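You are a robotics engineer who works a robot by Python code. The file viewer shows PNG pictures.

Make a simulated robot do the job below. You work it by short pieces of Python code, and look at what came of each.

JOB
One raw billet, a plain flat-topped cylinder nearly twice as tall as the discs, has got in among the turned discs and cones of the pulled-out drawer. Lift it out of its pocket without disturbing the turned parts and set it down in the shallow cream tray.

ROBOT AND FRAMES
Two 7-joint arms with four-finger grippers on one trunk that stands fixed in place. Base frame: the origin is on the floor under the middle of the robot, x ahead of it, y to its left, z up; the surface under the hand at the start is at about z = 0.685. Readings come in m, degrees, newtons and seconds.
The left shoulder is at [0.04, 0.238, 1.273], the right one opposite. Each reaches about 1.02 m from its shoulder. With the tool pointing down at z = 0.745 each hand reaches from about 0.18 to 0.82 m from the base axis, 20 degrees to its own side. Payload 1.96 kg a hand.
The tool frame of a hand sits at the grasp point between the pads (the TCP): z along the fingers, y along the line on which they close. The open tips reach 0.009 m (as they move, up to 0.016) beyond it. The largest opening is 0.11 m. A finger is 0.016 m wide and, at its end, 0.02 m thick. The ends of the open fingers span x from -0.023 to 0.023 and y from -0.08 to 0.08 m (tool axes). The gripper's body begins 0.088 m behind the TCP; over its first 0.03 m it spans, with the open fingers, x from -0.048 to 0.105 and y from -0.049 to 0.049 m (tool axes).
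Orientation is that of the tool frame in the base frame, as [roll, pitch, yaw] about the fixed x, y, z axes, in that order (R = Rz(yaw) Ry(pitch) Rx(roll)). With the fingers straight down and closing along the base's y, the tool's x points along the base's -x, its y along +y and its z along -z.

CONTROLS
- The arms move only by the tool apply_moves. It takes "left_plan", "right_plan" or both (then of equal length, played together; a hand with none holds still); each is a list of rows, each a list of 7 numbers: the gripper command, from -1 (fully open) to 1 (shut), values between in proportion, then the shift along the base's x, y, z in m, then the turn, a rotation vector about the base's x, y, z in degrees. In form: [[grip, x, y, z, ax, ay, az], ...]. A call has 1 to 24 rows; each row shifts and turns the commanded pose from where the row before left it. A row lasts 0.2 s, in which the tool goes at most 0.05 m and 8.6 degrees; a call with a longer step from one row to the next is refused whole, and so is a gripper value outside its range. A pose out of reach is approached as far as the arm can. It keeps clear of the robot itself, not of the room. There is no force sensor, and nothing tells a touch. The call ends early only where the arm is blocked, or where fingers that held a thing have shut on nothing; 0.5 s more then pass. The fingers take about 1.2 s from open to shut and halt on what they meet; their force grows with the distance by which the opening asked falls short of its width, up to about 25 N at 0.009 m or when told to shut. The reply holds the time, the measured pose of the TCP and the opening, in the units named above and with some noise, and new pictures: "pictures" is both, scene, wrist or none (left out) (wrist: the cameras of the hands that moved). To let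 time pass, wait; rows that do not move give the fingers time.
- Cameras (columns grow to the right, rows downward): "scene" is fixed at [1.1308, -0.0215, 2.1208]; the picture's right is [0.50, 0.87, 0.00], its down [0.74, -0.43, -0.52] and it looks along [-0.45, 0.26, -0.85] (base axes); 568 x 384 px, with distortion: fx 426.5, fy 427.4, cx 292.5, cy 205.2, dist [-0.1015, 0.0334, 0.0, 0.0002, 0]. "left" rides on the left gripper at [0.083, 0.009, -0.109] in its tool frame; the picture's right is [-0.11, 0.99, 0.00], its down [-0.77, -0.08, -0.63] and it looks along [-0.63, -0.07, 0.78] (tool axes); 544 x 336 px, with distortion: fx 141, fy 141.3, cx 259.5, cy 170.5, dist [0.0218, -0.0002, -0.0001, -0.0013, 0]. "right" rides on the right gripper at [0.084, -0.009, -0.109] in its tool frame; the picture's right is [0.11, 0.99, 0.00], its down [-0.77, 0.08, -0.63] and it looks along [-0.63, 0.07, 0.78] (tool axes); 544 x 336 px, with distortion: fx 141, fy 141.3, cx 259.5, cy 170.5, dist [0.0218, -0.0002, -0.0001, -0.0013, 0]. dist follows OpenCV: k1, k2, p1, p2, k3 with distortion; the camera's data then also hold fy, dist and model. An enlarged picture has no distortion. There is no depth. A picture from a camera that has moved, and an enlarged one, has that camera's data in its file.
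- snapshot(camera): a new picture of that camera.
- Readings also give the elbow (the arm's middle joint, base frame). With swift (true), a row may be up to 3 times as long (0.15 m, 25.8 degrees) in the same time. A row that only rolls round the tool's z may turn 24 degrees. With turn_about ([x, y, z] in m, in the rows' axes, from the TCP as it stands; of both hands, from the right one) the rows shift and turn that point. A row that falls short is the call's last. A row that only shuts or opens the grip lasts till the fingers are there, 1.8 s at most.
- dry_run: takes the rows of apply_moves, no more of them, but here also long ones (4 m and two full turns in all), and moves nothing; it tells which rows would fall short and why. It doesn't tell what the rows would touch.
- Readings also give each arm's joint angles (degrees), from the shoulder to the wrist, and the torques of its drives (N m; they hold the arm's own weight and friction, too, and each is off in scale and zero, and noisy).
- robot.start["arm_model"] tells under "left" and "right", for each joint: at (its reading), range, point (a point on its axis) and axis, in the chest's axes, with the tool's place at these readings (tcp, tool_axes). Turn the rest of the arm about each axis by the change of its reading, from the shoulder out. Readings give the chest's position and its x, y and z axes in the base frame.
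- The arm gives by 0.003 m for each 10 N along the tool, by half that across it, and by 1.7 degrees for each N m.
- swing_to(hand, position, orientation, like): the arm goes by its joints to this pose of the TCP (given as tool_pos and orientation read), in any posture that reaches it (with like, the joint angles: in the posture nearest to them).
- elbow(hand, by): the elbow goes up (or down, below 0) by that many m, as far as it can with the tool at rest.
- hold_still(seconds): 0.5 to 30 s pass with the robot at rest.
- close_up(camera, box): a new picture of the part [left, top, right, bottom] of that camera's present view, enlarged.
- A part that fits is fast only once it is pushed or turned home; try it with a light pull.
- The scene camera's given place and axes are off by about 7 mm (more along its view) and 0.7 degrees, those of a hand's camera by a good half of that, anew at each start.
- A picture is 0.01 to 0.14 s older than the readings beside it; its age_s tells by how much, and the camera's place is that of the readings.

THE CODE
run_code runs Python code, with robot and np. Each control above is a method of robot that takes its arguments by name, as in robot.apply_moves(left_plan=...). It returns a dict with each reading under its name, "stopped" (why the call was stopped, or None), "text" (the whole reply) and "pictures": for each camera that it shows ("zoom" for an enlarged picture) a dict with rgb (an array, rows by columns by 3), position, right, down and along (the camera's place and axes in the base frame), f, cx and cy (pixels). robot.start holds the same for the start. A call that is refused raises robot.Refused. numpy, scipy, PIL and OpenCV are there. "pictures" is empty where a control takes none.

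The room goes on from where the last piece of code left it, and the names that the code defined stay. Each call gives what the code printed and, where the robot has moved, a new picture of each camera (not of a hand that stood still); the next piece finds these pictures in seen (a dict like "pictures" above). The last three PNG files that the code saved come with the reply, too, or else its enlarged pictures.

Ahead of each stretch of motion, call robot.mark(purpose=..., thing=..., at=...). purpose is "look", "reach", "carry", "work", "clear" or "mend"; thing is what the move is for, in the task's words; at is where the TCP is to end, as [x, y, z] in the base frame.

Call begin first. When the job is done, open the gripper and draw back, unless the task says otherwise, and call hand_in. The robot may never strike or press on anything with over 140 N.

Request:
begin()

```text
The code runs in /workdir/runs/start0.
clock: 0.0
left_tool_pos: [0.3129, 0.1893, 1.392]
left_orientation: [-179.9, 0.0, -176.2]
left_finger_gap: 0.1101
left_joint angles: [129.3, 42.4, -73.7, 122.6, -90.3, 134.4, -134.1]
left_joint torques: [17.09, -5.93, 6.88, -7.76, -0.11, 0.09, -0.13]
left_elbow: [0.304, 0.5125, 1.4986]
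right_tool_pos: [0.3505, -0.1012, 1.4502]
right_orientation: [179.9, -0.1, -176.6]
right_finger_gap: 0.1097
right_joint angles: [133.8, 28.9, -78.0, 106.5, -92.2, 135.3, -144.7]
right_joint torques: [19.64, -1.93, 9.93, -5.7, -0.25, -0.18, -0.04]
right_elbow: [0.3268, -0.4258, 1.5575]
chest position: [-0.0005, -0.0007, 1.2737]
chest axes: [[1.0, 0.0, 0.0], [0.0, 1.0, 0.0], [0.0, 0.0, 1.0]]
at 0 s; pictures: scene, right, left
```

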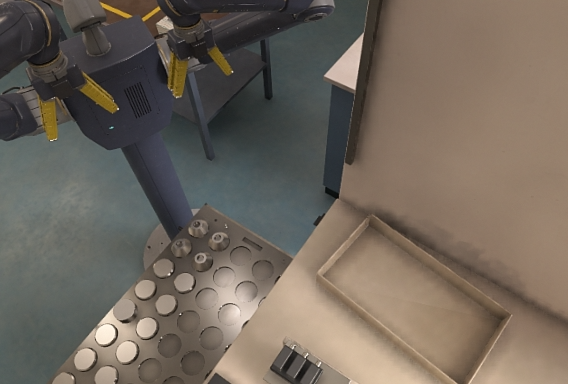

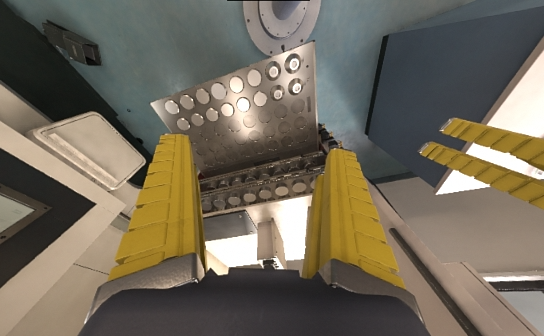

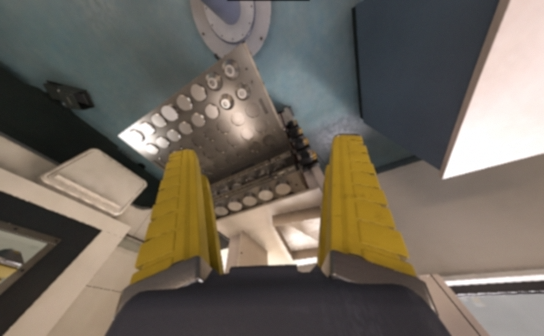

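```python
print(robot.start.keys())
for k,v in robot.start['pictures'].items():
    print(k,{a:b for a,b in v.items() if a!='rgb'})
print(robot.start['arm_model'])
z1=robot.close_up(camera='scene',box=[40,190,320,384])
z2=robot.close_up(camera='right',box=[140,30,340,180])
z3=robot.close_up(camera='left',box=[110,30,310,180])
for z in (z1,z2,z3):
    print({a:b for a,b in z['pictures']['zoom'].items() if a!='rgb'}, z['pictures']['zoom']['rgb'].shape)
print(z1['text'])
```

```text
dict_keys(['stopped', 'text', 'clock', 'left_tool_pos', 'left_orientation', 'left_finger_gap', 'left_joint angles', 'left_joint torques', 'left_elbow', 'right_tool_pos', 'right_orientation', 'right_finger_gap', 'right_joint angles', 'right_joint torques', 'right_elbow', 'chest position', 'chest axes', 'pictures', 'arm_model'])
scene {'position': array([ 1.1308, -0.0215,  2.1208]), 'right': array([0.4993, 0.8664, 0.    ]), 'down': array([ 0.7405, -0.4267, -0.5193]), 'along': array([-0.4499,  0.2593, -0.8546]), 'f': 426.5, 'cx': 292.5, 'cy': 205.2, 'fy': 427.4, 'dist': array([-0.1015,  0.0334,  0.    ,  0.0002,  0.    ]), 'model': 'radial', 'age_s': 0.044}
right {'position': array([ 0.2684, -0.1161,  1.5603]), 'right': array([-0.1678,  0.9858,  0.0031]), 'down': array([0.7672, 0.1286, 0.6283]), 'along': array([ 0.619 ,  0.1078, -0.778 ]), 'f': 141.0, 'cx': 259.5, 'cy': 170.5, 'fy': 141.3, 'dist': array([ 0.0218, -0.0002, -0.0001, -0.0013,  0.    ]), 'model': 'radial', 'age_s': 0.024}
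left {'position': array([0.2272, 0.1922, 1.5015]), 'right': array([ 4.39e-02,  9.99e-01, -9.00e-04]), 'down': array([ 0.7761, -0.0336,  0.6297]), 'along': array([ 0.6291, -0.0284, -0.7768]), 'f': 141.0, 'cx': 259.5, 'cy': 170.5, 'fy': 141.3, 'dist': array([ 0.0218, -0.0002, -0.0001, -0.0013,  0.    ]), 'model': 'radial', 'age_s': 0.049}
{'left': {'at': [129.32, 42.35, -73.7, 122.56, -90.33, 134.42, -134.13], 'range': [[-66.0, 170.0], [-23.0, 147.0], [-147.0, 147.0], [2.0, 144.0], [-164.0, 164.0], [-164.0, 164.0], [-172.0, 172.0]], 'point': [[0.04, 0.1611, 0.0], [0.04, 0.2383, 0.0], [0.1159, 0.3278, 0.0622], [0.3036, 0.513, 0.228], [0.3214, 0.4136, 0.2825], [0.3129, 0.1893, 0.3471], [0.3129, 0.1892, 0.2921]], 'axis': [[0.0, -1.0, 0.0], [-0.6337, 0.0, 0.7736], [-0.5717, -0.6737, -0.4683], [0.7545, -0.2074, -0.6227], [0.036, 0.9604, -0.2763], [0.5817, 0.6425, 0.4988], [0.0005, 0.0017, 1.0]], 'slides': [False, False, False, False, False, False, False], 'tcp': [0.3128, 0.1889, 0.1192], 'tool_axes': [[-0.9979, -0.0643, 0.0006], [-0.0643, 0.9979, -0.0016], [-0.0005, -0.0017, -1.0]]}, 'right': {'at': [133.79, 28.86, -78.0, 106.51, -92.17, 135.31, -144.66], 'range': [[-66.0, 170.0], [-23.0, 147.0], [-147.0, 147.0], [2.0, 144.0], [-164.0, 164.0], [-164.0, 164.0], [-172.0, 172.0]], 'point': [[0.04, -0.1611, 0.0], [0.04, -0.2383, 0.0], [0.1239, -0.3024, 0.0805], [0.3263, -0.4236, 0.2839], [0.3492, -0.3255, 0.339], [0.3513, -0.1016, 0.4055], [0.3513, -0.1015, 0.3505]], 'axis': [[0.0, -1.0, 0.0], [0.692, 0.0, -0.7219], [0.6323, -0.4827, 0.606], [-0.7493, -0.1821, 0.6367], [0.0091, 0.9585, 0.285], [-0.5438, 0.6752, -0.4984], [-0.0006, 0.0021, -1.0]], 'slides': [False, False, False, False, False, False, False], 'tcp': [0.3512, -0.1011, 0.1777], 'tool_axes': [[-0.9981, -0.0617, 0.0005],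 [-0.0617, 0.9981, 0.0021], [-0.0006, 0.0021, -1.0]]}}
{'position': array([ 1.1308, -0.0215,  2.1208]), 'right': array([0.4993, 0.8664, 0.    ]), 'down': array([ 0.7405, -0.4267, -0.5193]), 'along': array([-0.4499,  0.2593, -0.8546]), 'f': 804.0, 'cx': 507.5, 'cy': 29.6, 'age_s': 0.044} (383, 568, 3)
{'position': array([ 0.2684, -0.1161,  1.5603]), 'right': array([-0.1678,  0.9858,  0.0031]), 'down': array([0.7672, 0.1286, 0.6283]), 'along': array([ 0.619 ,  0.1078, -0.778 ]), 'f': 319.9, 'cx': 314.1, 'cy': 311.3, 'age_s': 0.024} (333, 544, 3)
{'position': array([0.2272, 0.1922, 1.5015]), 'right': array([ 4.39e-02,  9.99e-01, -9.00e-04]), 'down': array([ 0.7761, -0.0336,  0.6297]), 'along': array([ 0.6291, -0.0284, -0.7768]), 'f': 320.2, 'cx': 379.9, 'cy': 311.3, 'age_s': 0.049} (333, 544, 3)
1.89 times; it has an f, cx and cy of its own
at 0 s; pictures: 002_zoom.png, 003_zoom.png, 004_zoom.png
```

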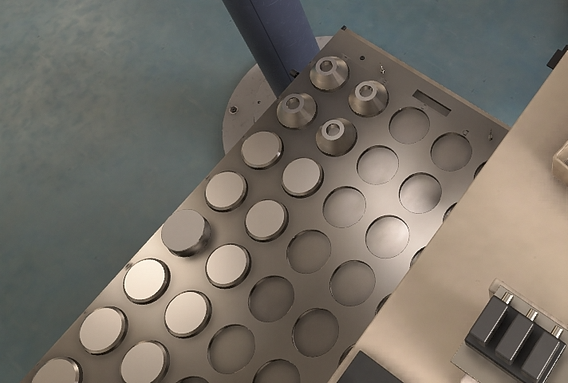

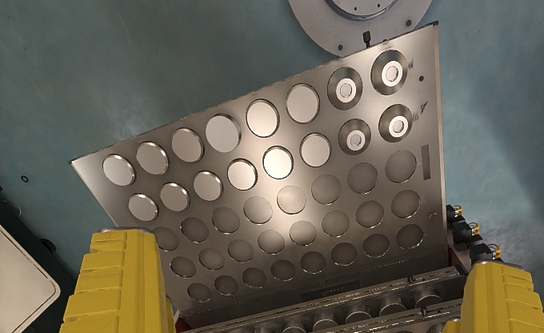

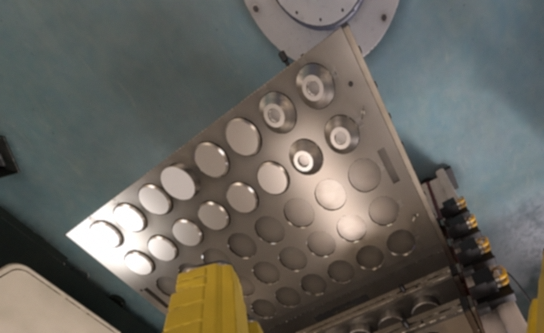

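```python
z4=robot.close_up(camera='scene',box=[80,280,175,345])
z5=robot.close_up(camera='right',box=[175,65,265,121])
z6=robot.close_up(camera='left',box=[125,85,215,141])
for z in (z4,z5,z6):
    print({a:b for a,b in z['pictures']['zoom'].items() if a!='rgb'}, z['pictures']['zoom']['rgb'].shape)
```

```text
{'position': array([ 1.1308, -0.0215,  2.1208]), 'right': array([0.4993, 0.8664, 0.    ]), 'down': array([ 0.7405, -0.4267, -0.5193]), 'along': array([-0.4499,  0.2593, -0.8546]), 'f': 2369.4, 'cx': 1224.8, 'cy': -419.4, 'age_s': 0.044} (383, 568, 3)
{'position': array([ 0.2684, -0.1161,  1.5603]), 'right': array([-0.1678,  0.9858,  0.0031]), 'down': array([0.7672, 0.1286, 0.6283]), 'along': array([ 0.619 ,  0.1078, -0.778 ]), 'f': 850.3, 'cx': 506.7, 'cy': 627.3, 'age_s': 0.024} (333, 544, 3)
{'position': array([0.2272, 0.1922, 1.5015]), 'right': array([ 4.39e-02,  9.99e-01, -9.00e-04]), 'down': array([ 0.7761, -0.0336,  0.6297]), 'along': array([ 0.6291, -0.0284, -0.7768]), 'f': 844.3, 'cx': 796.7, 'cy': 505.0, 'age_s': 0.049} (333, 544, 3)
at 0 s; pictures: 005_zoom.png, 006_zoom.png, 007_zoom.png
```

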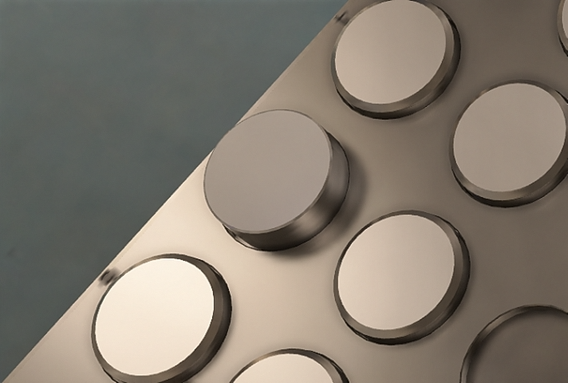

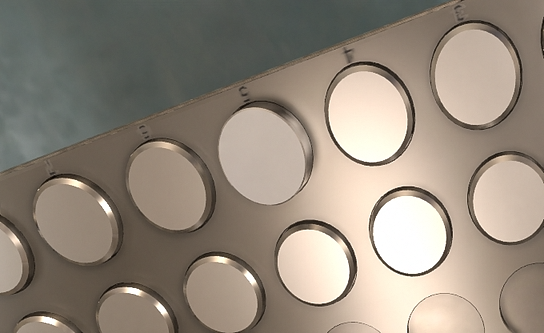

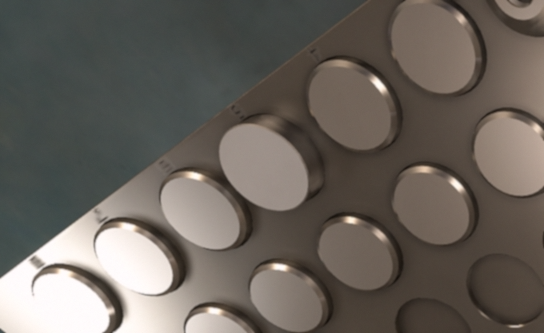

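```python
z7=robot.close_up(camera='scene',box=[290,195,568,384])
z8=robot.close_up(camera='right',box=[0,90,180,210])
z9=robot.close_up(camera='left',box=[200,170,340,280])
for z in (z7,z8,z9):
    print({a:b for a,b in z['pictures']['zoom'].items() if a!='rgb'}, z['pictures']['zoom']['rgb'].shape)
```

```text
{'position': array([ 1.1308, -0.0215,  2.1208]), 'right': array([0.4993, 0.8664, 0.    ]), 'down': array([ 0.7405, -0.4267, -0.5193]), 'along': array([-0.4499,  0.2593, -0.8546]), 'f': 821.6, 'cx': 6.5, 'cy': 20.2, 'age_s': 0.044} (383, 568, 3)
{'position': array([ 0.2684, -0.1161,  1.5603]), 'right': array([-0.1678,  0.9858,  0.0031]), 'down': array([0.7672, 0.1286, 0.6283]), 'along': array([ 0.619 ,  0.1078, -0.778 ]), 'f': 397.2, 'cx': 723.7, 'cy': 222.8, 'age_s': 0.024} (333, 544, 3)
{'position': array([0.2272, 0.1922, 1.5015]), 'right': array([ 4.39e-02,  9.99e-01, -9.00e-04]), 'down': array([ 0.7761, -0.0336,  0.6297]), 'along': array([ 0.6291, -0.0284, -0.7768]), 'f': 433.0, 'cx': 239.7, 'cy': 1.3, 'age_s': 0.049} (333, 544, 3)
at 0 s; pictures: 008_zoom.png, 009_zoom.png, 010_zoom.png
```

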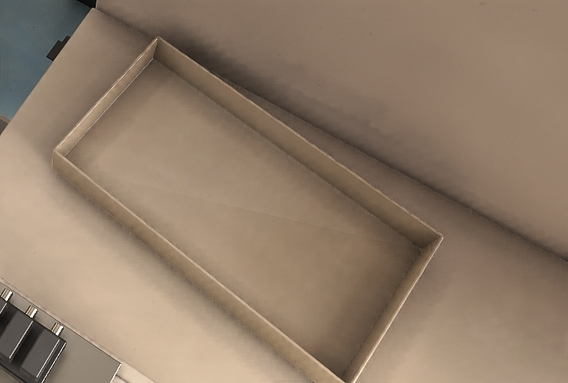

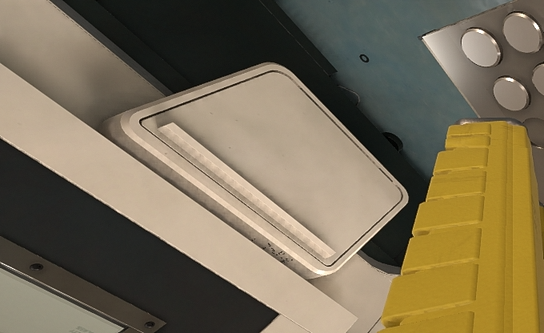

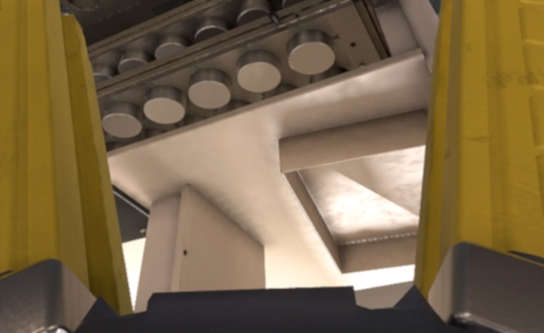

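```python
import cv2
from PIL import Image
def ray(p,u,v):
    if 'dist' in p:
        K=np.array([[p['f'],0,p['cx']],[0,p['fy'],p['cy']],[0,0,1]])
        x,y=cv2.undistortPoints(np.array([[[u,v]]],float),K,p['dist'])[0,0]
    else:
        x=(u-p['cx'])/p['f'];y=(v-p['cy'])/p['f']
    d=p['along']+x*p['right']+y*p['down']
    return np.array(p['position']),d/np.linalg.norm(d)
def tri(rs):
    A=np.zeros((3,3));b=np.zeros(3)
    for o,d in rs:
        M=np.eye(3)-np.outer(d,d);A+=M;b+=M@o
    X=np.linalg.solve(A,b)
    return X.round(4),[round(float(np.linalg.norm(np.cross(X-o,d))),4) for o,d in rs]
def onz(p,u,v,z):
    o,d=ray(p,u,v);return (o+d*(z-o[2])/d[2]).round(4)
def proj(p,X):
    d=np.array(X)-p['position'];x=d@p['right']/(d@p['along']);y=d@p['down']/(d@p['along'])
    if 'dist' in p:
        K=np.array([[p['f'],0,p['cx']],[0,p['fy'],p['cy']],[0,0,1]])
        return cv2.projectPoints(np.array([[x,y,1.]]),np.zeros(3),np.zeros(3),K,p['dist'])[0][0,0]
    return np.array([p['cx']+p['f']*x,p['cy']+p['f']*y])
Z=lambda z:z['pictures']['zoom']
print('billet',tri([ray(Z(z4),268.5,171),ray(Z(z5),262,155),ray(Z(z6),264,167)]))
print('disc4',tri([ray(Z(z4),391,49),ray(Z(z5),368,117),ray(Z(z6),350,107)]))
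print('disc6',tri([ray(Z(z4),155,318),ray(Z(z5),168,188),ray(Z(z6),201,212)]))
print('disc5b',tri([ray(Z(z4),397,272),ray(Z(z5),314,267),ray(Z(z6),356,255)]))
print('corner',tri([ray(Z(z1),345,27),ray(Z(z2),438,21),ray(Z(z3),348,26)]))
for z in (0.70,0.72,0.74):
    print(z,onz(Z(z4),204,180,z),onz(Z(z4),333,160,z),onz(Z(z4),278,110,z),onz(Z(z4),260,233,z))
print('tray corner top',tri([ray(Z(z7),54,152),ray(Z(z9),281,172)]))
print('tray corner top2',tri([ray(Z(z7),352,390),ray(Z(z9),340,275)]))
print('bench corner',tri([ray(Z(z7),92,8),ray(Z(z9),426,52)]))
za=robot.close_up(camera='right',box=[190,170,340,280])
zb=robot.close_up(camera='scene',box=[190,300,370,384])
```

```text
billet (array([ 0.454 , -0.307 ,  0.6993]), [0.0024, 0.0025, 0.0036])
disc4 (array([ 0.4102, -0.2168,  0.6846]), [0.0015, 0.0022, 0.0026])
disc6 (array([ 0.4989, -0.3976,  0.6825]), [0.0024, 0.002, 0.0039])
disc5b (array([ 0.5467, -0.2613,  0.6859]), [0.0017, 0.0029, 0.0035])
corner (array([0.1799, 0.1296, 0.6583]), [0.0047, 0.0076, 0.0052])
0.7 [ 0.4425 -0.3413  0.7   ] [ 0.4697 -0.2692  0.7   ] [ 0.4224 -0.2883  0.7   ] [ 0.4909 -0.322   0.7   ]
0.72 [ 0.4521 -0.3368  0.72  ] [ 0.479  -0.2657  0.72  ] [ 0.4323 -0.2845  0.72  ] [ 0.4999 -0.3178  0.72  ]
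0.74 [ 0.4618 -0.3323  0.74  ] [ 0.4883 -0.2622  0.74  ] [ 0.4423 -0.2808  0.74  ] [ 0.5089 -0.3135  0.74  ]
tray corner top (array([0.8231, 0.2251, 1.1658]), [0.0012, 0.0012])
tray corner top2 (array([1.2122, 0.3526, 1.1718]), [0.0021, 0.0021])
bench corner (array([0.6399, 0.4096, 1.107 ]), [0.0048, 0.0048])
at 0 s; pictures: 011_zoom.png, 012_zoom.png
```

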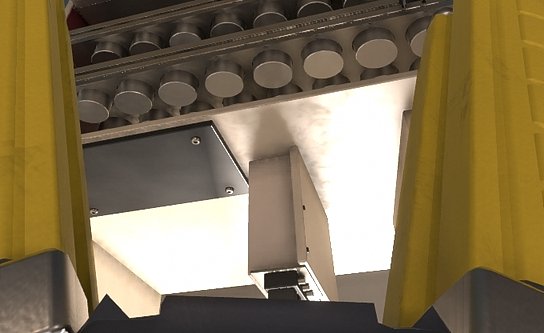

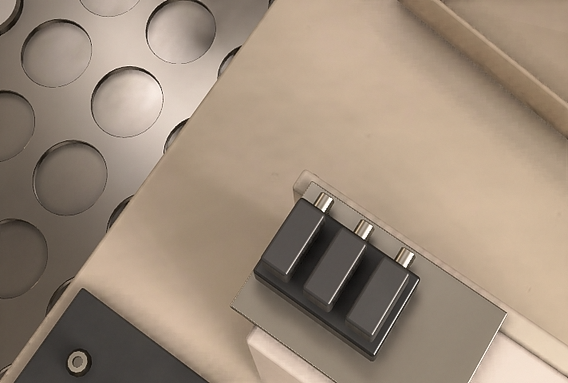

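```python
S=robot.start['pictures']
for n,(u,v) in dict(a=(54,152),b=(157,37),c=(442,237),d=(352,390)).items(): print('rim',n,onz(Z(z7),u,v,1.167))
for z in (1.10,1.11,1.12,1.13):
    print(z,'outer bottom a',onz(Z(z9),279,139,z),'scene',onz(Z(z7),55,173,z),'inner b',onz(Z(z7),153,58,z),'inner c',onz(Z(z7),422,249,z))
print('bench edge',[onz(Z(z7),u,v,1.112) for u,v in [(92,8),(0,130)]],onz(Z(zb),75,280,1.112))
print('wall foot',[onz(Z(z7),u,v,1.112) for u,v in [(97,8),(568,262)]])
print('post foot',tri([ray(Z(z9),187,184),ray(Z(za),297,146)]))
print('post top',tri([ray(Z(zb),303,171),ray(Z(za),306,265)]))
print('plate corner',tri([ray(Z(zb),84,288),ray(Z(za),212,121)]),'screw',tri([ray(Z(zb),78,361),ray(Z(za),196,141)]))
print('flap',tri([ray(S['right'],93,112),ray(S['left'],95,149)]),tri([ray(S['right'],113,189),ray(S['left'],118,215)]),tri([ray(S['right'],31,131),ray(S['left'],43,178)]))
zc=robot.close_up(camera='scene',box=[280,0,568,230])
zd=robot.close_up(camera='left',box=[300,100,544,336])
ze=robot.close_up(camera='right',box=[300,100,544,336])
```

```text
rim a [0.8234 0.2235 1.167 ]
rim b [0.7524 0.4297 1.167 ]
rim c [1.1406 0.5613 1.167 ]
rim d [1.2126 0.3567 1.167 ]
1.1 outer bottom a [0.8399 0.2281 1.1   ] scene [0.8274 0.2265 1.1   ] inner b [0.7511 0.4365 1.1   ] inner c [1.1398 0.5696 1.1   ]
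1.11 outer bottom a [0.8246 0.2272 1.11  ] scene [0.8304 0.2241 1.11  ] inner b [0.7548 0.432  1.11  ] inner c [1.1397 0.5638 1.11  ]
1.12 outer bottom a [0.8093 0.2263 1.12  ] scene [0.8333 0.2216 1.12  ] inner b [0.7585 0.4275 1.12  ] inner c [1.1396 0.558  1.12  ]
1.13 outer bottom a [0.7941 0.2254 1.13  ] scene [0.8363 0.2192 1.13  ] inner b [0.7622 0.423  1.13  ] inner c [1.1395 0.5523 1.13  ]
bench edge [array([0.6437, 0.4023, 1.112 ]), array([0.7433, 0.1919, 1.112 ])] [ 0.8894 -0.0902  1.112 ]
wall foot [array([0.6473, 0.4086, 1.112 ]), array([1.2402, 0.7053, 1.112 ])]
post foot (array([0.9236, 0.072 , 1.1273]), [0.0, 0.0])
post top (array([0.9474, 0.0727, 1.3085]), [0.0037, 0.0037])
plate corner (array([ 0.8975, -0.0845,  1.1119]), [0.0023, 0.0023]) screw (array([ 0.942 , -0.1071,  1.1246]), [0.0025, 0.0025])
flap (array([ 0.9023, -1.4696,  0.2496]), [0.0044, 0.0044]) (array([ 1.3149, -1.147 ,  0.7333]), [0.0, 0.0]) (array([ 0.888 , -1.4373,  0.6878]), [0.0006, 0.0006])
at 0 s; pictures: 013_zoom.png, 014_zoom.png, 015_zoom.png
```

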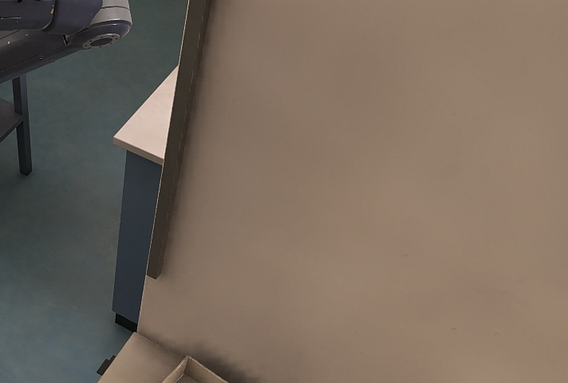

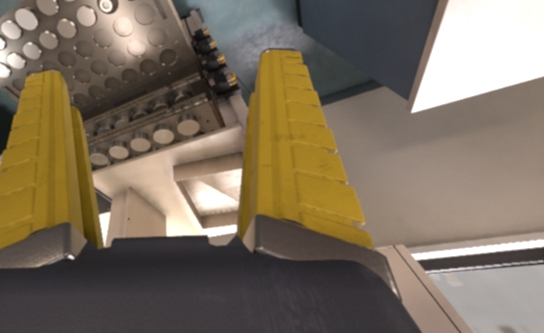

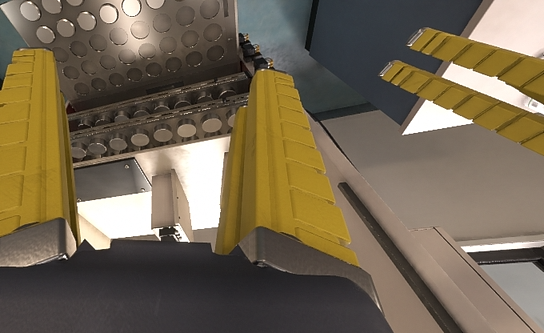

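```python
from scipy.spatial.transform import Rotation as Rot
print('strip bottom',tri([ray(Z(zc),157,277),ray(Z(ze),339,186)]),tri([ray(Z(zc),147,274),ray(Z(ze),345,183)]))
for z in (1.112,1.3,1.4,1.5,1.6,1.7): print(z,onz(Z(zc),137,332,z),onz(Z(zc),147,274,z),onz(Z(zc),157,277,z),onz(Z(zc),189,0,z),onz(Z(zc),205,0,z))
AM=robot.start['arm_model'];CH=np.array(robot.start['chest position'])
def fk(q,h='left'):
    m=AM[h];R=np.eye(3);t=np.zeros(3);pts=[];axs=[]
    for i in range(7):
        p=np.array(m['point'][i]);a=np.array(m['axis'][i]);a=a/np.linalg.norm(a)
        pts.append(R@p+t+CH);axs.append(R@a)
        Ri=Rot.from_rotvec(a*np.radians(q[i]-m['at'][i])).as_matrix()
        t=t+R@(p-Ri@p);R=R@Ri
    return R@np.array(m['tcp'])+t+CH,R@np.array(m['tool_axes']).T,np.array(pts),np.array(axs)
def Rtool(head,lean):
    # head: direction (deg) toward which the fingers lean; camera on the robot's side
    return Rot.from_euler('z',head,degrees=True)*Rot.from_euler('y',-lean,degrees=True)*Rot.from_matrix(np.diag([-1.,1,-1]))
def Rof(o): return Rot.from_euler('xyz',o,degrees=True)
def row(g,p0,R0,p1,R1): return [g]+list(np.array(p1)-np.array(p0))+list((R1*R0.inv()).as_rotvec(degrees=True))
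p0=np.array(robot.start['left_tool_pos']);R0=Rof(robot.start['left_orientation'])
for lean in (0,10,15,20):
    W=[(p0,R0),([0.44,-0.29,0.80],Rtool(-19,lean)),([0.454,-0.307,0.685],Rtool(-19,lean)),([0.454,-0.307,0.80],Rtool(-19,lean)),([0.6,0.15,1.24],Rtool(0,lean)),([0.86,0.335,1.23],Rtool(15,lean)),([0.86,0.335,1.145],Rtool(15,lean))]
    r=robot.dry_run(left_plan=[row(-1,*W[i],*W[i+1]) for i in range(len(W)-1)])
    print(lean,r)
```

```text
strip bottom (array([0.6661, 0.4112, 1.3005]), [0.0039, 0.0039]) (array([0.6494, 0.4061, 1.3003]), [0.009, 0.009])
1.112 [0.6461 0.4074 1.112 ] [0.5481 0.4938 1.112 ] [0.5633 0.506  1.112 ] [-0.1221  1.0672  1.112 ] [-0.1018  1.1024  1.112 ]
1.3 [0.7364 0.3275 1.3   ] [0.6567 0.3977 1.3   ] [0.669  0.4077 1.3   ] [0.1114 0.8643 1.3   ] [0.1279 0.893  1.3   ]
1.4 [0.7845 0.2849 1.4   ] [0.7145 0.3467 1.4   ] [0.7253 0.3554 1.4   ] [0.2356 0.7564 1.4   ] [0.2501 0.7815 1.4   ]
1.5 [0.8325 0.2424 1.5   ] [0.7722 0.2956 1.5   ] [0.7815 0.3031 1.5   ] [0.3598 0.6485 1.5   ] [0.3723 0.6701 1.5   ]
1.6 [0.8806 0.1999 1.6   ] [0.83   0.2445 1.6   ] [0.8378 0.2508 1.6   ] [0.484  0.5406 1.6   ] [0.4945 0.5587 1.6   ]
1.7 [0.9286 0.1574 1.7   ] [0.8878 0.1934 1.7   ] [0.8941 0.1986 1.7   ] [0.6082 0.4326 1.7   ] [0.6166 0.4473 1.7   ]
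0 {'stopped': None, 'text': "left hand would fall short: row 1, 2, 3, 5, 6 (row 1: the arm would meet the robot's body; short by 0.005 m and 0.0 degrees; no clear posture reaches the last pose from here; it does with the tool turned by [8.0, -29.0, 0.0] degrees about the base axes)", 'left hand would fall short': "row 1, 2, 3, 5, 6 (row 1: the arm would meet the robot's body; short by 0.005 m and 0.0 degrees; no clear posture reaches the last pose from here; it does with the tool turned by [8.0, -29.0, 0.0] degrees about the base axes)", 'pictures': {}}
10 {'stopped': None, 'text': "left hand would fall short: row 2, 3, 5, 6 (row 2: the arm would meet the robot's body; short by 0.078 m and 0.0 degrees; no clear posture reaches the last pose from here; it does with the tool turned by [26.0, -15.0, 4.0] degrees about the base axes)", 'left hand would fall short': "row 2, 3, 5, 6 (row 2: the arm would meet the robot's body; short by 0.078 m and 0.0 degrees; no clear posture reaches the last pose from here; it does with the tool turned by [26.0, -15.0, 4.0] degrees about the base axes)", 'pictures': {}}
15 {'stopped': None, 'text': "left hand would fall short: row 2, 3, 5, 6 (row 2: the arm would meet the robot's body; short by 0.059 m and 0.0 degrees; another posture of the arm reaches the last pose)", 'left hand would fall short': "row 2, 3, 5, 6 (row 2: the arm would meet the robot's body; short by 0.059 m and 0.0 degrees; another posture of the arm reaches the last pose)", 'pictures': {}}
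20 {'stopped': None, 'text': "left hand would fall short: row 2, 3, 5, 6 (row 2: the arm would meet the robot's body; short by 0.048 m and 0.0 degrees; another posture of the arm reaches the last pose)", 'left hand would fall short': "row 2, 3, 5, 6 (row 2: the arm would meet the robot's body; short by 0.048 m and 0.0 degrees; another posture of the arm reaches the last pose)", 'pictures': {}}
at 0 s; pictures: scene
```

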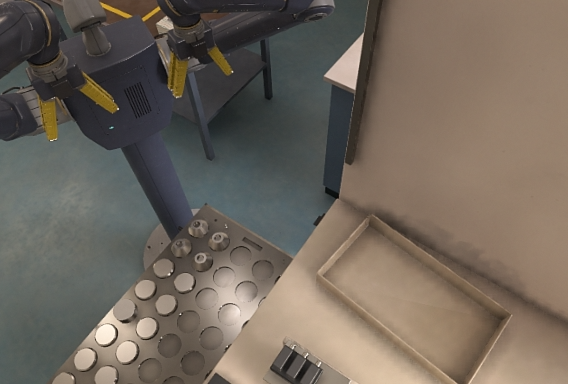

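```python
import time
def dry(W,h='left',g=-1):
    r=robot.dry_run(**{h+'_plan':[row(g,*W[i],*W[i+1]) for i in range(len(W)-1)]})
    return r['text']
t=time.time()
for head in (-19,-34,-94,-109):
  for lean in (0,10,15,20,25,30):
    R=Rtool(head,lean)
    print(head,lean,dry([(p0,R0),([0.47,0.0,1.0],Rtool(head/2,lean/2)),([0.454,-0.307,0.76],R),([0.454,-0.307,0.685],R)]))
print(time.time()-t)
```

```text
-19 0 left hand would fall short: row 2, 3 (row 2: the arm would meet the robot's body; short by 0.032 m and 1.0 degrees; no clear posture reaches the last pose from here; it does with the tool turned by [-13.0, -7.0, 0.0] degrees about the base axes)
-19 10 left hand would fall short: row 2, 3 (row 2: the arm would meet the robot's body; short by 0.015 m and 0.0 degrees; no clear posture reaches the last pose from here; it does with the tool turned by [-14.0, 5.0, -3.0] degrees about the base axes)
-19 15 left hand would fall short: row 2, 3 (row 2: the arm would meet the robot's body; short by 0.009 m and 0.0 degrees; no clear posture reaches the last pose from here; it does with the tool turned by [-14.0, 5.0, -4.0] degrees about the base axes)
-19 20 left hand would fall short: row 2, 3 (row 2: the arm would meet the robot's body; short by 0.005 m and 0.0 degrees; no clear posture reaches the last pose from here; it does with the tool turned by [-13.0, 5.0, -5.0] degrees about the base axes)
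-19 25 left hand would fall short: row 2, 3 (row 2: the arm would meet the robot's body; short by 0.006 m and 0.0 degrees; no clear posture reaches the last pose from here; it does with the tool turned by [-13.0, 4.0, -6.0] degrees about the base axes)
-19 30 left hand would fall short: row 2, 3 (row 2: the arm would meet the robot's body; short by 0.012 m and 1.0 degrees; no clear posture reaches the last pose from here; it does with the tool turned by [-12.0, 4.0, -7.0] degrees about the base axes)
-34 0 left hand would fall short: row 2, 3 (row 2: the arm would meet the robot's body; short by 0.033 m and 1.0 degrees; no clear posture reaches the last pose from here; it does with the tool turned by [-15.0, -3.0, 0.0] degrees about the base axes)
-34 10 left hand would fall short: row 2, 3 (row 2: the arm would meet the robot's body; short by 0.006 m and 0.0 degrees; no clear posture reaches the last pose from here; it does with the tool turned by [-12.0, 8.0, -3.0] degrees about the base axes)
-34 15 left hand would fall short: row 3 (row 3: the arm would meet the robot's body; short by 0.05 m and 0.0 degrees; no clear posture reaches the last pose from here; it does with the tool turned by [-12.0, 8.0, -4.0] degrees about the base axes)
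-34 20 left hand would fall short: row 3 (row 3: the arm would meet the robot's body; short by 0.017 m and 0.0 degrees; no clear posture reaches the last pose from here; it does with the tool turned by [-12.0, 8.0, -5.0] degrees about the base axes)
-34 25 every row is in reach
-34 30 every row is in reach
-94 0 left hand would fall short: row 2, 3 (row 2: the arm would meet the robot's body; short by 0.169 m and 21.0 degrees; no clear posture reaches the last pose from here; it does with the tool turned by [-23.0, -20.0, 0.0] degrees about the base axes)
-94 10 left hand would fall short: row 2, 3 (row 2: joint 7 at its end (1 is at the shoulder); short by 0.107 m and 13.0 degrees; no clear posture reaches the last pose from here; it does with the tool turned by [-11.0, -10.0, 2.0] degrees about the base axes)
-94 15 left hand would fall short: row 2, 3 (row 2: joint 7 at its end (1 is at the shoulder); short by 0.091 m and 11.0 degrees; another posture of the arm reaches the last pose)
-94 20 left hand would fall short: row 2, 3 (row 2: joint 2, 7 at its end (1 is at the shoulder); short by 0.06 m and 8.0 degrees; another posture of the arm reaches the last pose)
-94 25 left hand would fall short: row 2, 3 (row 2: joint 2, 7 at its end (1 is at the shoulder); short by 0.045 m and 6.0 degrees; another posture of the arm reaches the last pose)
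-94 30 left hand would fall short: row 2, 3 (row 2: joint 2, 7 at its end (1 is at the shoulder); short by 0.025 m and 3.0 degrees; another posture of the arm reaches the last pose)
-109 0 left hand would fall short: row 2, 3 (row 2: joint 7 at its end (1 is at the shoulder); short by 0.243 m and 34.0 degrees; no clear posture reaches the last pose from here; it does with the tool turned by [-13.0, -7.0, 0.0] degrees about the base axes)
-109 10 left hand would fall short: row 2, 3 (row 2: joint 7 at its end (1 is at the shoulder); short by 0.184 m and 27.0 degrees; no clear posture reaches the last pose from here; it does with the tool turned by [-5.0, -14.0, 3.0] degrees about the base axes)
-109 15 left hand would fall short: row 2, 3 (row 2: joint 7 at its end (1 is at the shoulder); short by 0.175 m and 25.0 degrees; no clear posture reaches the last pose from here; it does with the tool turned by [-5.0, -14.0, 4.0] degrees about the base axes)
-109 20 left hand would fall short: row 2, 3 (row 2: joint 7 at its end (1 is at the shoulder); short by 0.147 m and 21.0 degrees; another posture of the arm reaches the last pose)
-109 25 left hand would fall short: row 2, 3 (row 2: joint 7 at its end (1 is at the shoulder); short by 0.139 m and 20.0 degrees; another posture of the arm reaches the last pose)
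-109 30 left hand would fall short: row 2, 3 (row 2: joint 7 at its end (1 is at the shoulder); short by 0.125 m and 18.0 degrees; another posture of the arm reaches the last pose)
17.168052196502686
at 0 s; pictures: scene
```

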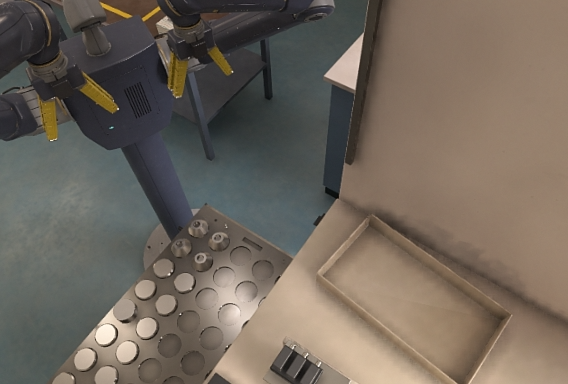

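```python
zf=robot.close_up(camera='scene',box=[10,55,140,150])
zg=robot.close_up(camera='scene',box=[140,15,270,105])
zh=robot.close_up(camera='right',box=[400,105,544,215])
for lean in (12,15,18,20,25):
    R=Rtool(71,-lean)
    W=[(p0,R0),([0.47,0.0,1.0],Rtool(40,-lean/2)),([0.454,-0.307,0.76],R),([0.454,-0.307,0.68],R)]
    print(lean,dry(W))
    W+=[([0.454,-0.307,0.78],R),([0.55,0.0,1.05],Rtool(135,-lean)),([0.65,0.22,1.24],Rtool(190,-lean)),([0.86,0.335,1.22],Rtool(199,-lean)),([0.86,0.335,1.145],Rtool(199,-lean))]
    print('   ',dry(W))
```

```text
12 left hand would fall short: row 3 (row 3: the arm would meet the robot's body; short by 0.049 m and 0.0 degrees; no clear posture reaches the last pose from here; it does with the tool turned by [-5.0, -14.0, 3.0] degrees about the base axes)
    left hand would fall short: row 3, 7 (row 3: the arm would meet the robot's body; short by 0.049 m and 0.0 degrees; another posture of the arm reaches the last pose)
15 left hand would fall short: row 3 (row 3: the arm would meet the robot's body; short by 0.029 m and 0.0 degrees; no clear posture reaches the last pose from here; it does with the tool turned by [-5.0, -14.0, 4.0] degrees about the base axes)
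    left hand would fall short: row 3 (row 3: the arm would meet the robot's body; short by 0.029 m and 0.0 degrees; another posture of the arm reaches the last pose)
18 every row is in reach
    every row is in reach
20 every row is in reach
    every row is in reach
25 every row is in reach
    every row is in reach
at 0 s; pictures: scene, 046_zoom.png, 047_zoom.png, 048_zoom.png
```

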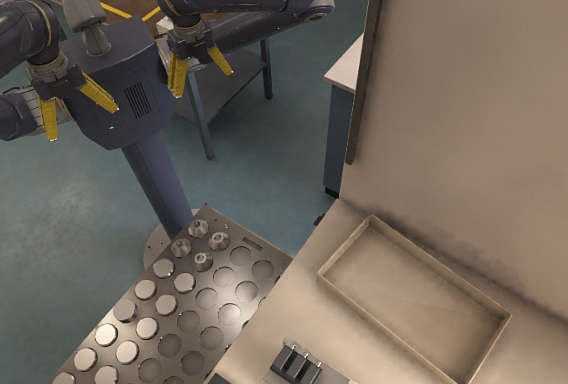

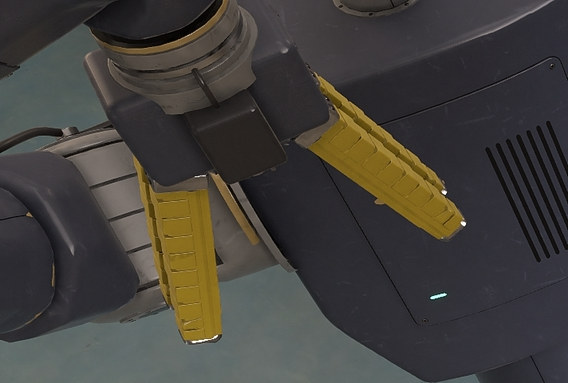

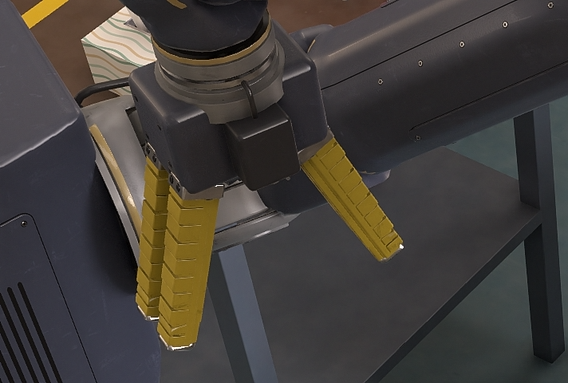

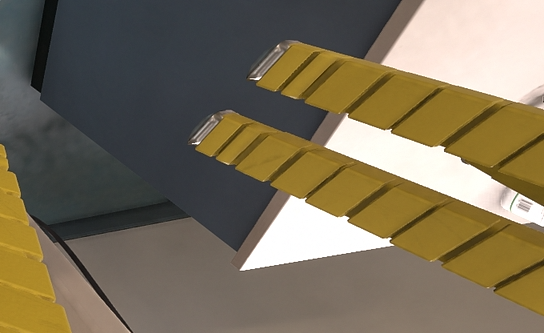

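```python
zi=robot.close_up(camera='right',box=[90,115,440,300])
zj=robot.close_up(camera='left',box=[90,115,440,300])
Rr=Rof(robot.start['right_orientation']);pr=np.array(robot.start['right_tool_pos'])
def intool(p,u,v,x,Rt,pt):
    o,d=ray(p,u,v);o=Rt.inv().apply(o-pt);d=Rt.inv().apply(d)
    return (o+d*(x-o[0])/d[0]).round(4)
for uv in [(188,136),(197,253),(160,137),(110,278),(331,150),(330,260),(356,153),(403,285)]:
    print(uv,intool(S['right'],*uv,0.023,Rr,pr))
im=Image.fromarray(Z(z4)['rgb']).crop((180,90,380,270)).resize((1000,900),Image.BICUBIC);im.save('a.png')
```

```text
(188, 136) [ 0.023  -0.0646  0.0032]
(197, 253) [ 0.023  -0.0268 -0.0877]
(160, 137) [ 0.023  -0.0837 -0.0034]
(110, 278) [ 0.023  -0.0505 -0.0954]
(331, 150) [0.023  0.0633 0.0034]
(330, 260) [ 0.023   0.0251 -0.0882]
(356, 153) [0.023  0.0867 0.0022]
(403, 285) [ 0.023   0.0499 -0.095 ]
at 0 s; pictures: a.png
```

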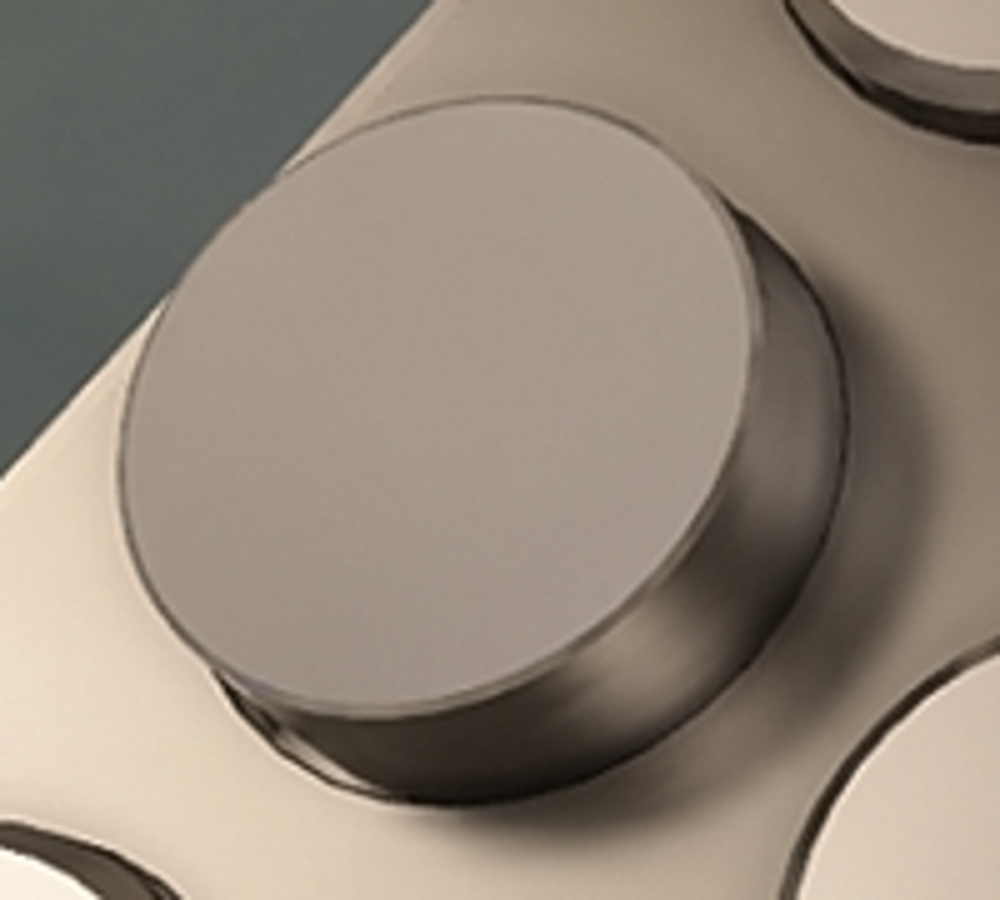

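```python
Image.fromarray(Z(zi)['rgb']).resize((1088,666),Image.BICUBIC).save('b.png')
Image.fromarray(Z(zj)['rgb']).resize((1088,666),Image.BICUBIC).save('c.png')
```

```text
at 0 s; pictures: b.png, c.png
```

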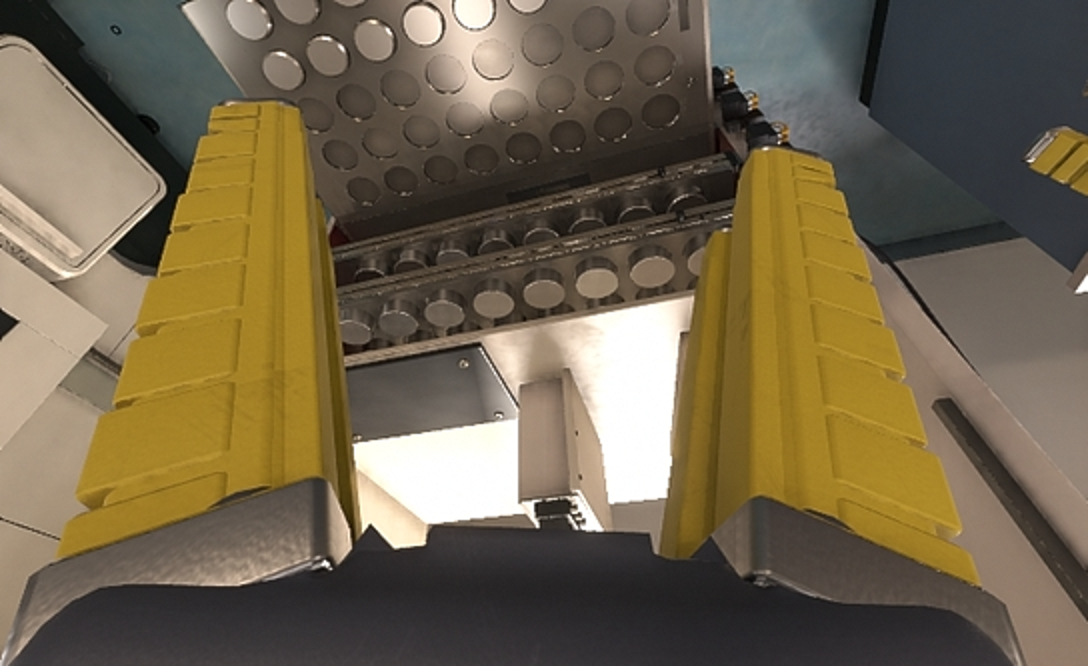

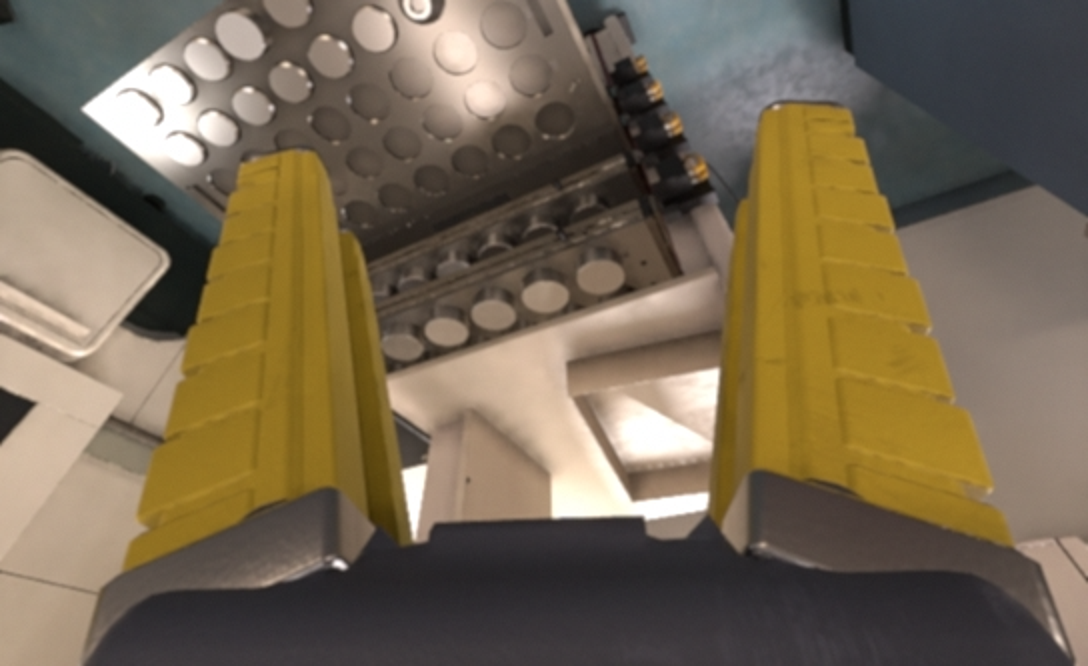

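```python
from scipy.ndimage import map_coordinates,gaussian_filter
from scipy.optimize import least_squares
def projN(p,X):
    d=np.array(X)-p['position'];w=d@p['along']
    return np.stack([p['cx']+p['f']*(d@p['right'])/w,p['cy']+p['f']*(d@p['down'])/w],-1)
def rect(p,X,half=0.06,res=0.0005):
    n=int(2*half/res);g=(np.arange(n)-n/2)*res
    P=np.stack([X[0]+g[:,None]+0*g[None],X[1]+g[None]+0*g[:,None],np.full((n,n),X[2])],-1)
    uv=projN(p,P).astype(np.float32)
    return cv2.remap(p['rgb'],uv[...,0],uv[...,1],cv2.INTER_CUBIC)
def fitc(p,X,r,res=0.0005,half=0.06):
    im=rect(p,X,half,res);g=gaussian_filter(im.astype(float).mean(2),1.0);n=len(g)
    gy,gx=np.gradient(g);th=np.linspace(0,2*np.pi,120,endpoint=False);c,s=np.cos(th),np.sin(th)
    best=None
    for rr in r/res+np.arange(-3,3.1,1):
        for i in range(-22,23):
            jj=np.arange(-22,23)[:,None]
            I=np.round(n/2+i+rr*c+0*jj).astype(int);J=np.round(n/2+jj+rr*s).astype(int)
            sc=np.clip(-(gy[I,J]*c+gx[I,J]*s),-2,6).sum(1);k=sc.argmax()
            if best is None or sc[k]>best[0]:best=(sc[k],n/2+i,n/2+jj[k,0],rr)
    q=np.array(best[1:])
    for it in range(3):
        ds=np.arange(-3,3.01,0.2)[:,None];I=q[0]+(q[2]+ds)*c;J=q[1]+(q[2]+ds)*s
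        G=-(map_coordinates(gy,[I,J],order=3)*c+map_coordinates(gx,[I,J],order=3)*s);k=G.argmax(0);ok=(G.max(0)>2)&(k>0)&(k<len(ds)-1)
        a=np.arange(120);Pi=I[k,a][ok];Pj=J[k,a][ok]
        f=least_squares(lambda q:np.hypot(Pi-q[0],Pj-q[1])-q[2],q,loss='cauchy',f_scale=0.4);q=f.x
    im=im.copy()
    for t in th[::3]: im[int(round(q[0]+q[2]*np.cos(t))),int(round(q[1]+q[2]*np.sin(t)))]=(0,255,0)
    return np.array([X[0]+(q[0]-n/2)*res,X[1]+(q[1]-n/2)*res,X[2]]),q[2]*res,np.median(np.abs(f.fun))*res,ok.sum(),im
U=np.array([0.0444,-0.0904,0]);V=np.array([0.0922,0.0459,0]);B0=np.array([0.4545,-0.307,0.684])
parts={(i,j):B0+i*U+j*V+([0,0,0.0153] if (i,j)==(0,0) else 0) for i in range(-2,3) for j in (0,1)}
def measure(cam,view,keys,zoom=6):
    out={};ims=[]
    H,Wd=view['rgb'].shape[:2]
    for k in keys:
        u,v=proj(view,parts[k]);w=Wd/zoom/2;h=H/zoom/2
        u=np.clip(u,w,Wd-w);v=np.clip(v,h,H-h)
        p=Z(robot.close_up(camera=cam,box=[int(u-w),int(v-h),int(u+w),int(v+h)]))
        X,r,e,n,im=fitc(p,parts[k],0.037 if k==(0,0) else 0.033)
        out[k]=(X,r,p);ims.append(im);print(cam,k,(X-parts[k]).round(4),round(r,4),round(e,5),n)
    return out,ims
obs={};allims=[]
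for cam in ('scene','right','left'):
    obs[cam],ims=measure(cam,S[cam],list(parts))
    allims+= [np.hstack(ims[0::2]),np.hstack(ims[1::2])]
Image.fromarray(np.vstack(allims)).save('a.png')
```

```text
scene (-2, 0) [ 0.0023 -0.0024  0.    ] 0.0345 9e-05 99
scene (-2, 1) [ 0.0004 -0.0023  0.    ] 0.0345 9e-05 120
scene (-1, 0) [ 0.0024 -0.0007  0.    ] 0.0345 9e-05 114
scene (-1, 1) [ 0.0003 -0.0014  0.    ] 0.0345 0.0 120
scene (0, 0) [0.0004 0.0011 0.    ] 0.0371 0.0001 95
scene (0, 1) [ 0.0002 -0.0007  0.    ] 0.0345 5e-05 120
scene (1, 0) [0.0013 0.0017 0.    ] 0.0345 0.0001 120
scene (1, 1) [0.0004 0.0009 0.    ] 0.0345 0.0 120
scene (2, 0) [0.0019 0.0029 0.    ] 0.0345 0.0 120
scene (2, 1) [0.0003 0.002  0.    ] 0.0345 1e-05 97
right (-2, 0) [-0.0011  0.0011  0.    ] 0.0351 1e-05 120
right (-2, 1) [-0.0012  0.002   0.    ] 0.0351 1e-05 119
right (-1, 0) [-0.0001  0.0014  0.    ] 0.0351 0.0 120
right (-1, 1) [-0.0003  0.0018  0.    ] 0.0352 0.0001 120
right (0, 0) [0.0004 0.0016 0.    ] 0.0382 0.0001 120
right (0, 1) [0.0004 0.0014 0.    ] 0.0352 0.0 120
right (1, 0) [0.0008 0.0015 0.    ] 0.035 0.0 108
right (1, 1) [0.0012 0.0018 0.    ] 0.0351 0.0 101
right (2, 0) [0.0021 0.0016 0.    ] 0.035 1e-05 95
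right (2, 1) [0.0021 0.0017 0.    ] 0.035 2e-05 89
left (-2, 0) [ 0.0014 -0.0041  0.    ] 0.0352 1e-05 99
left (-2, 1) [ 0.0019 -0.0043  0.    ] 0.0353 1e-05 111
left (-1, 0) [ 0.0014 -0.0044  0.    ] 0.0352 0.0001 89
left (-1, 1) [ 0.0018 -0.0052  0.    ] 0.0352 1e-05 92
left (0, 0) [ 0.0004 -0.0045  0.    ] 0.0391 0.00031 120
left (0, 1) [ 0.0015 -0.0061  0.    ] 0.0352 0.0001 96
left (1, 0) [ 0.0001 -0.0051  0.    ] 0.0352 9e-05 111
left (1, 1) [ 0.0013 -0.0062  0.    ] 0.0352 0.0001 105
left (2, 0) [ 0.0003 -0.0054  0.    ] 0.0353 0.0001 114
left (2, 1) [ 0.001  -0.0066  0.    ] 0.0352 0.0001 113
at 0 s; pictures: a.png
```

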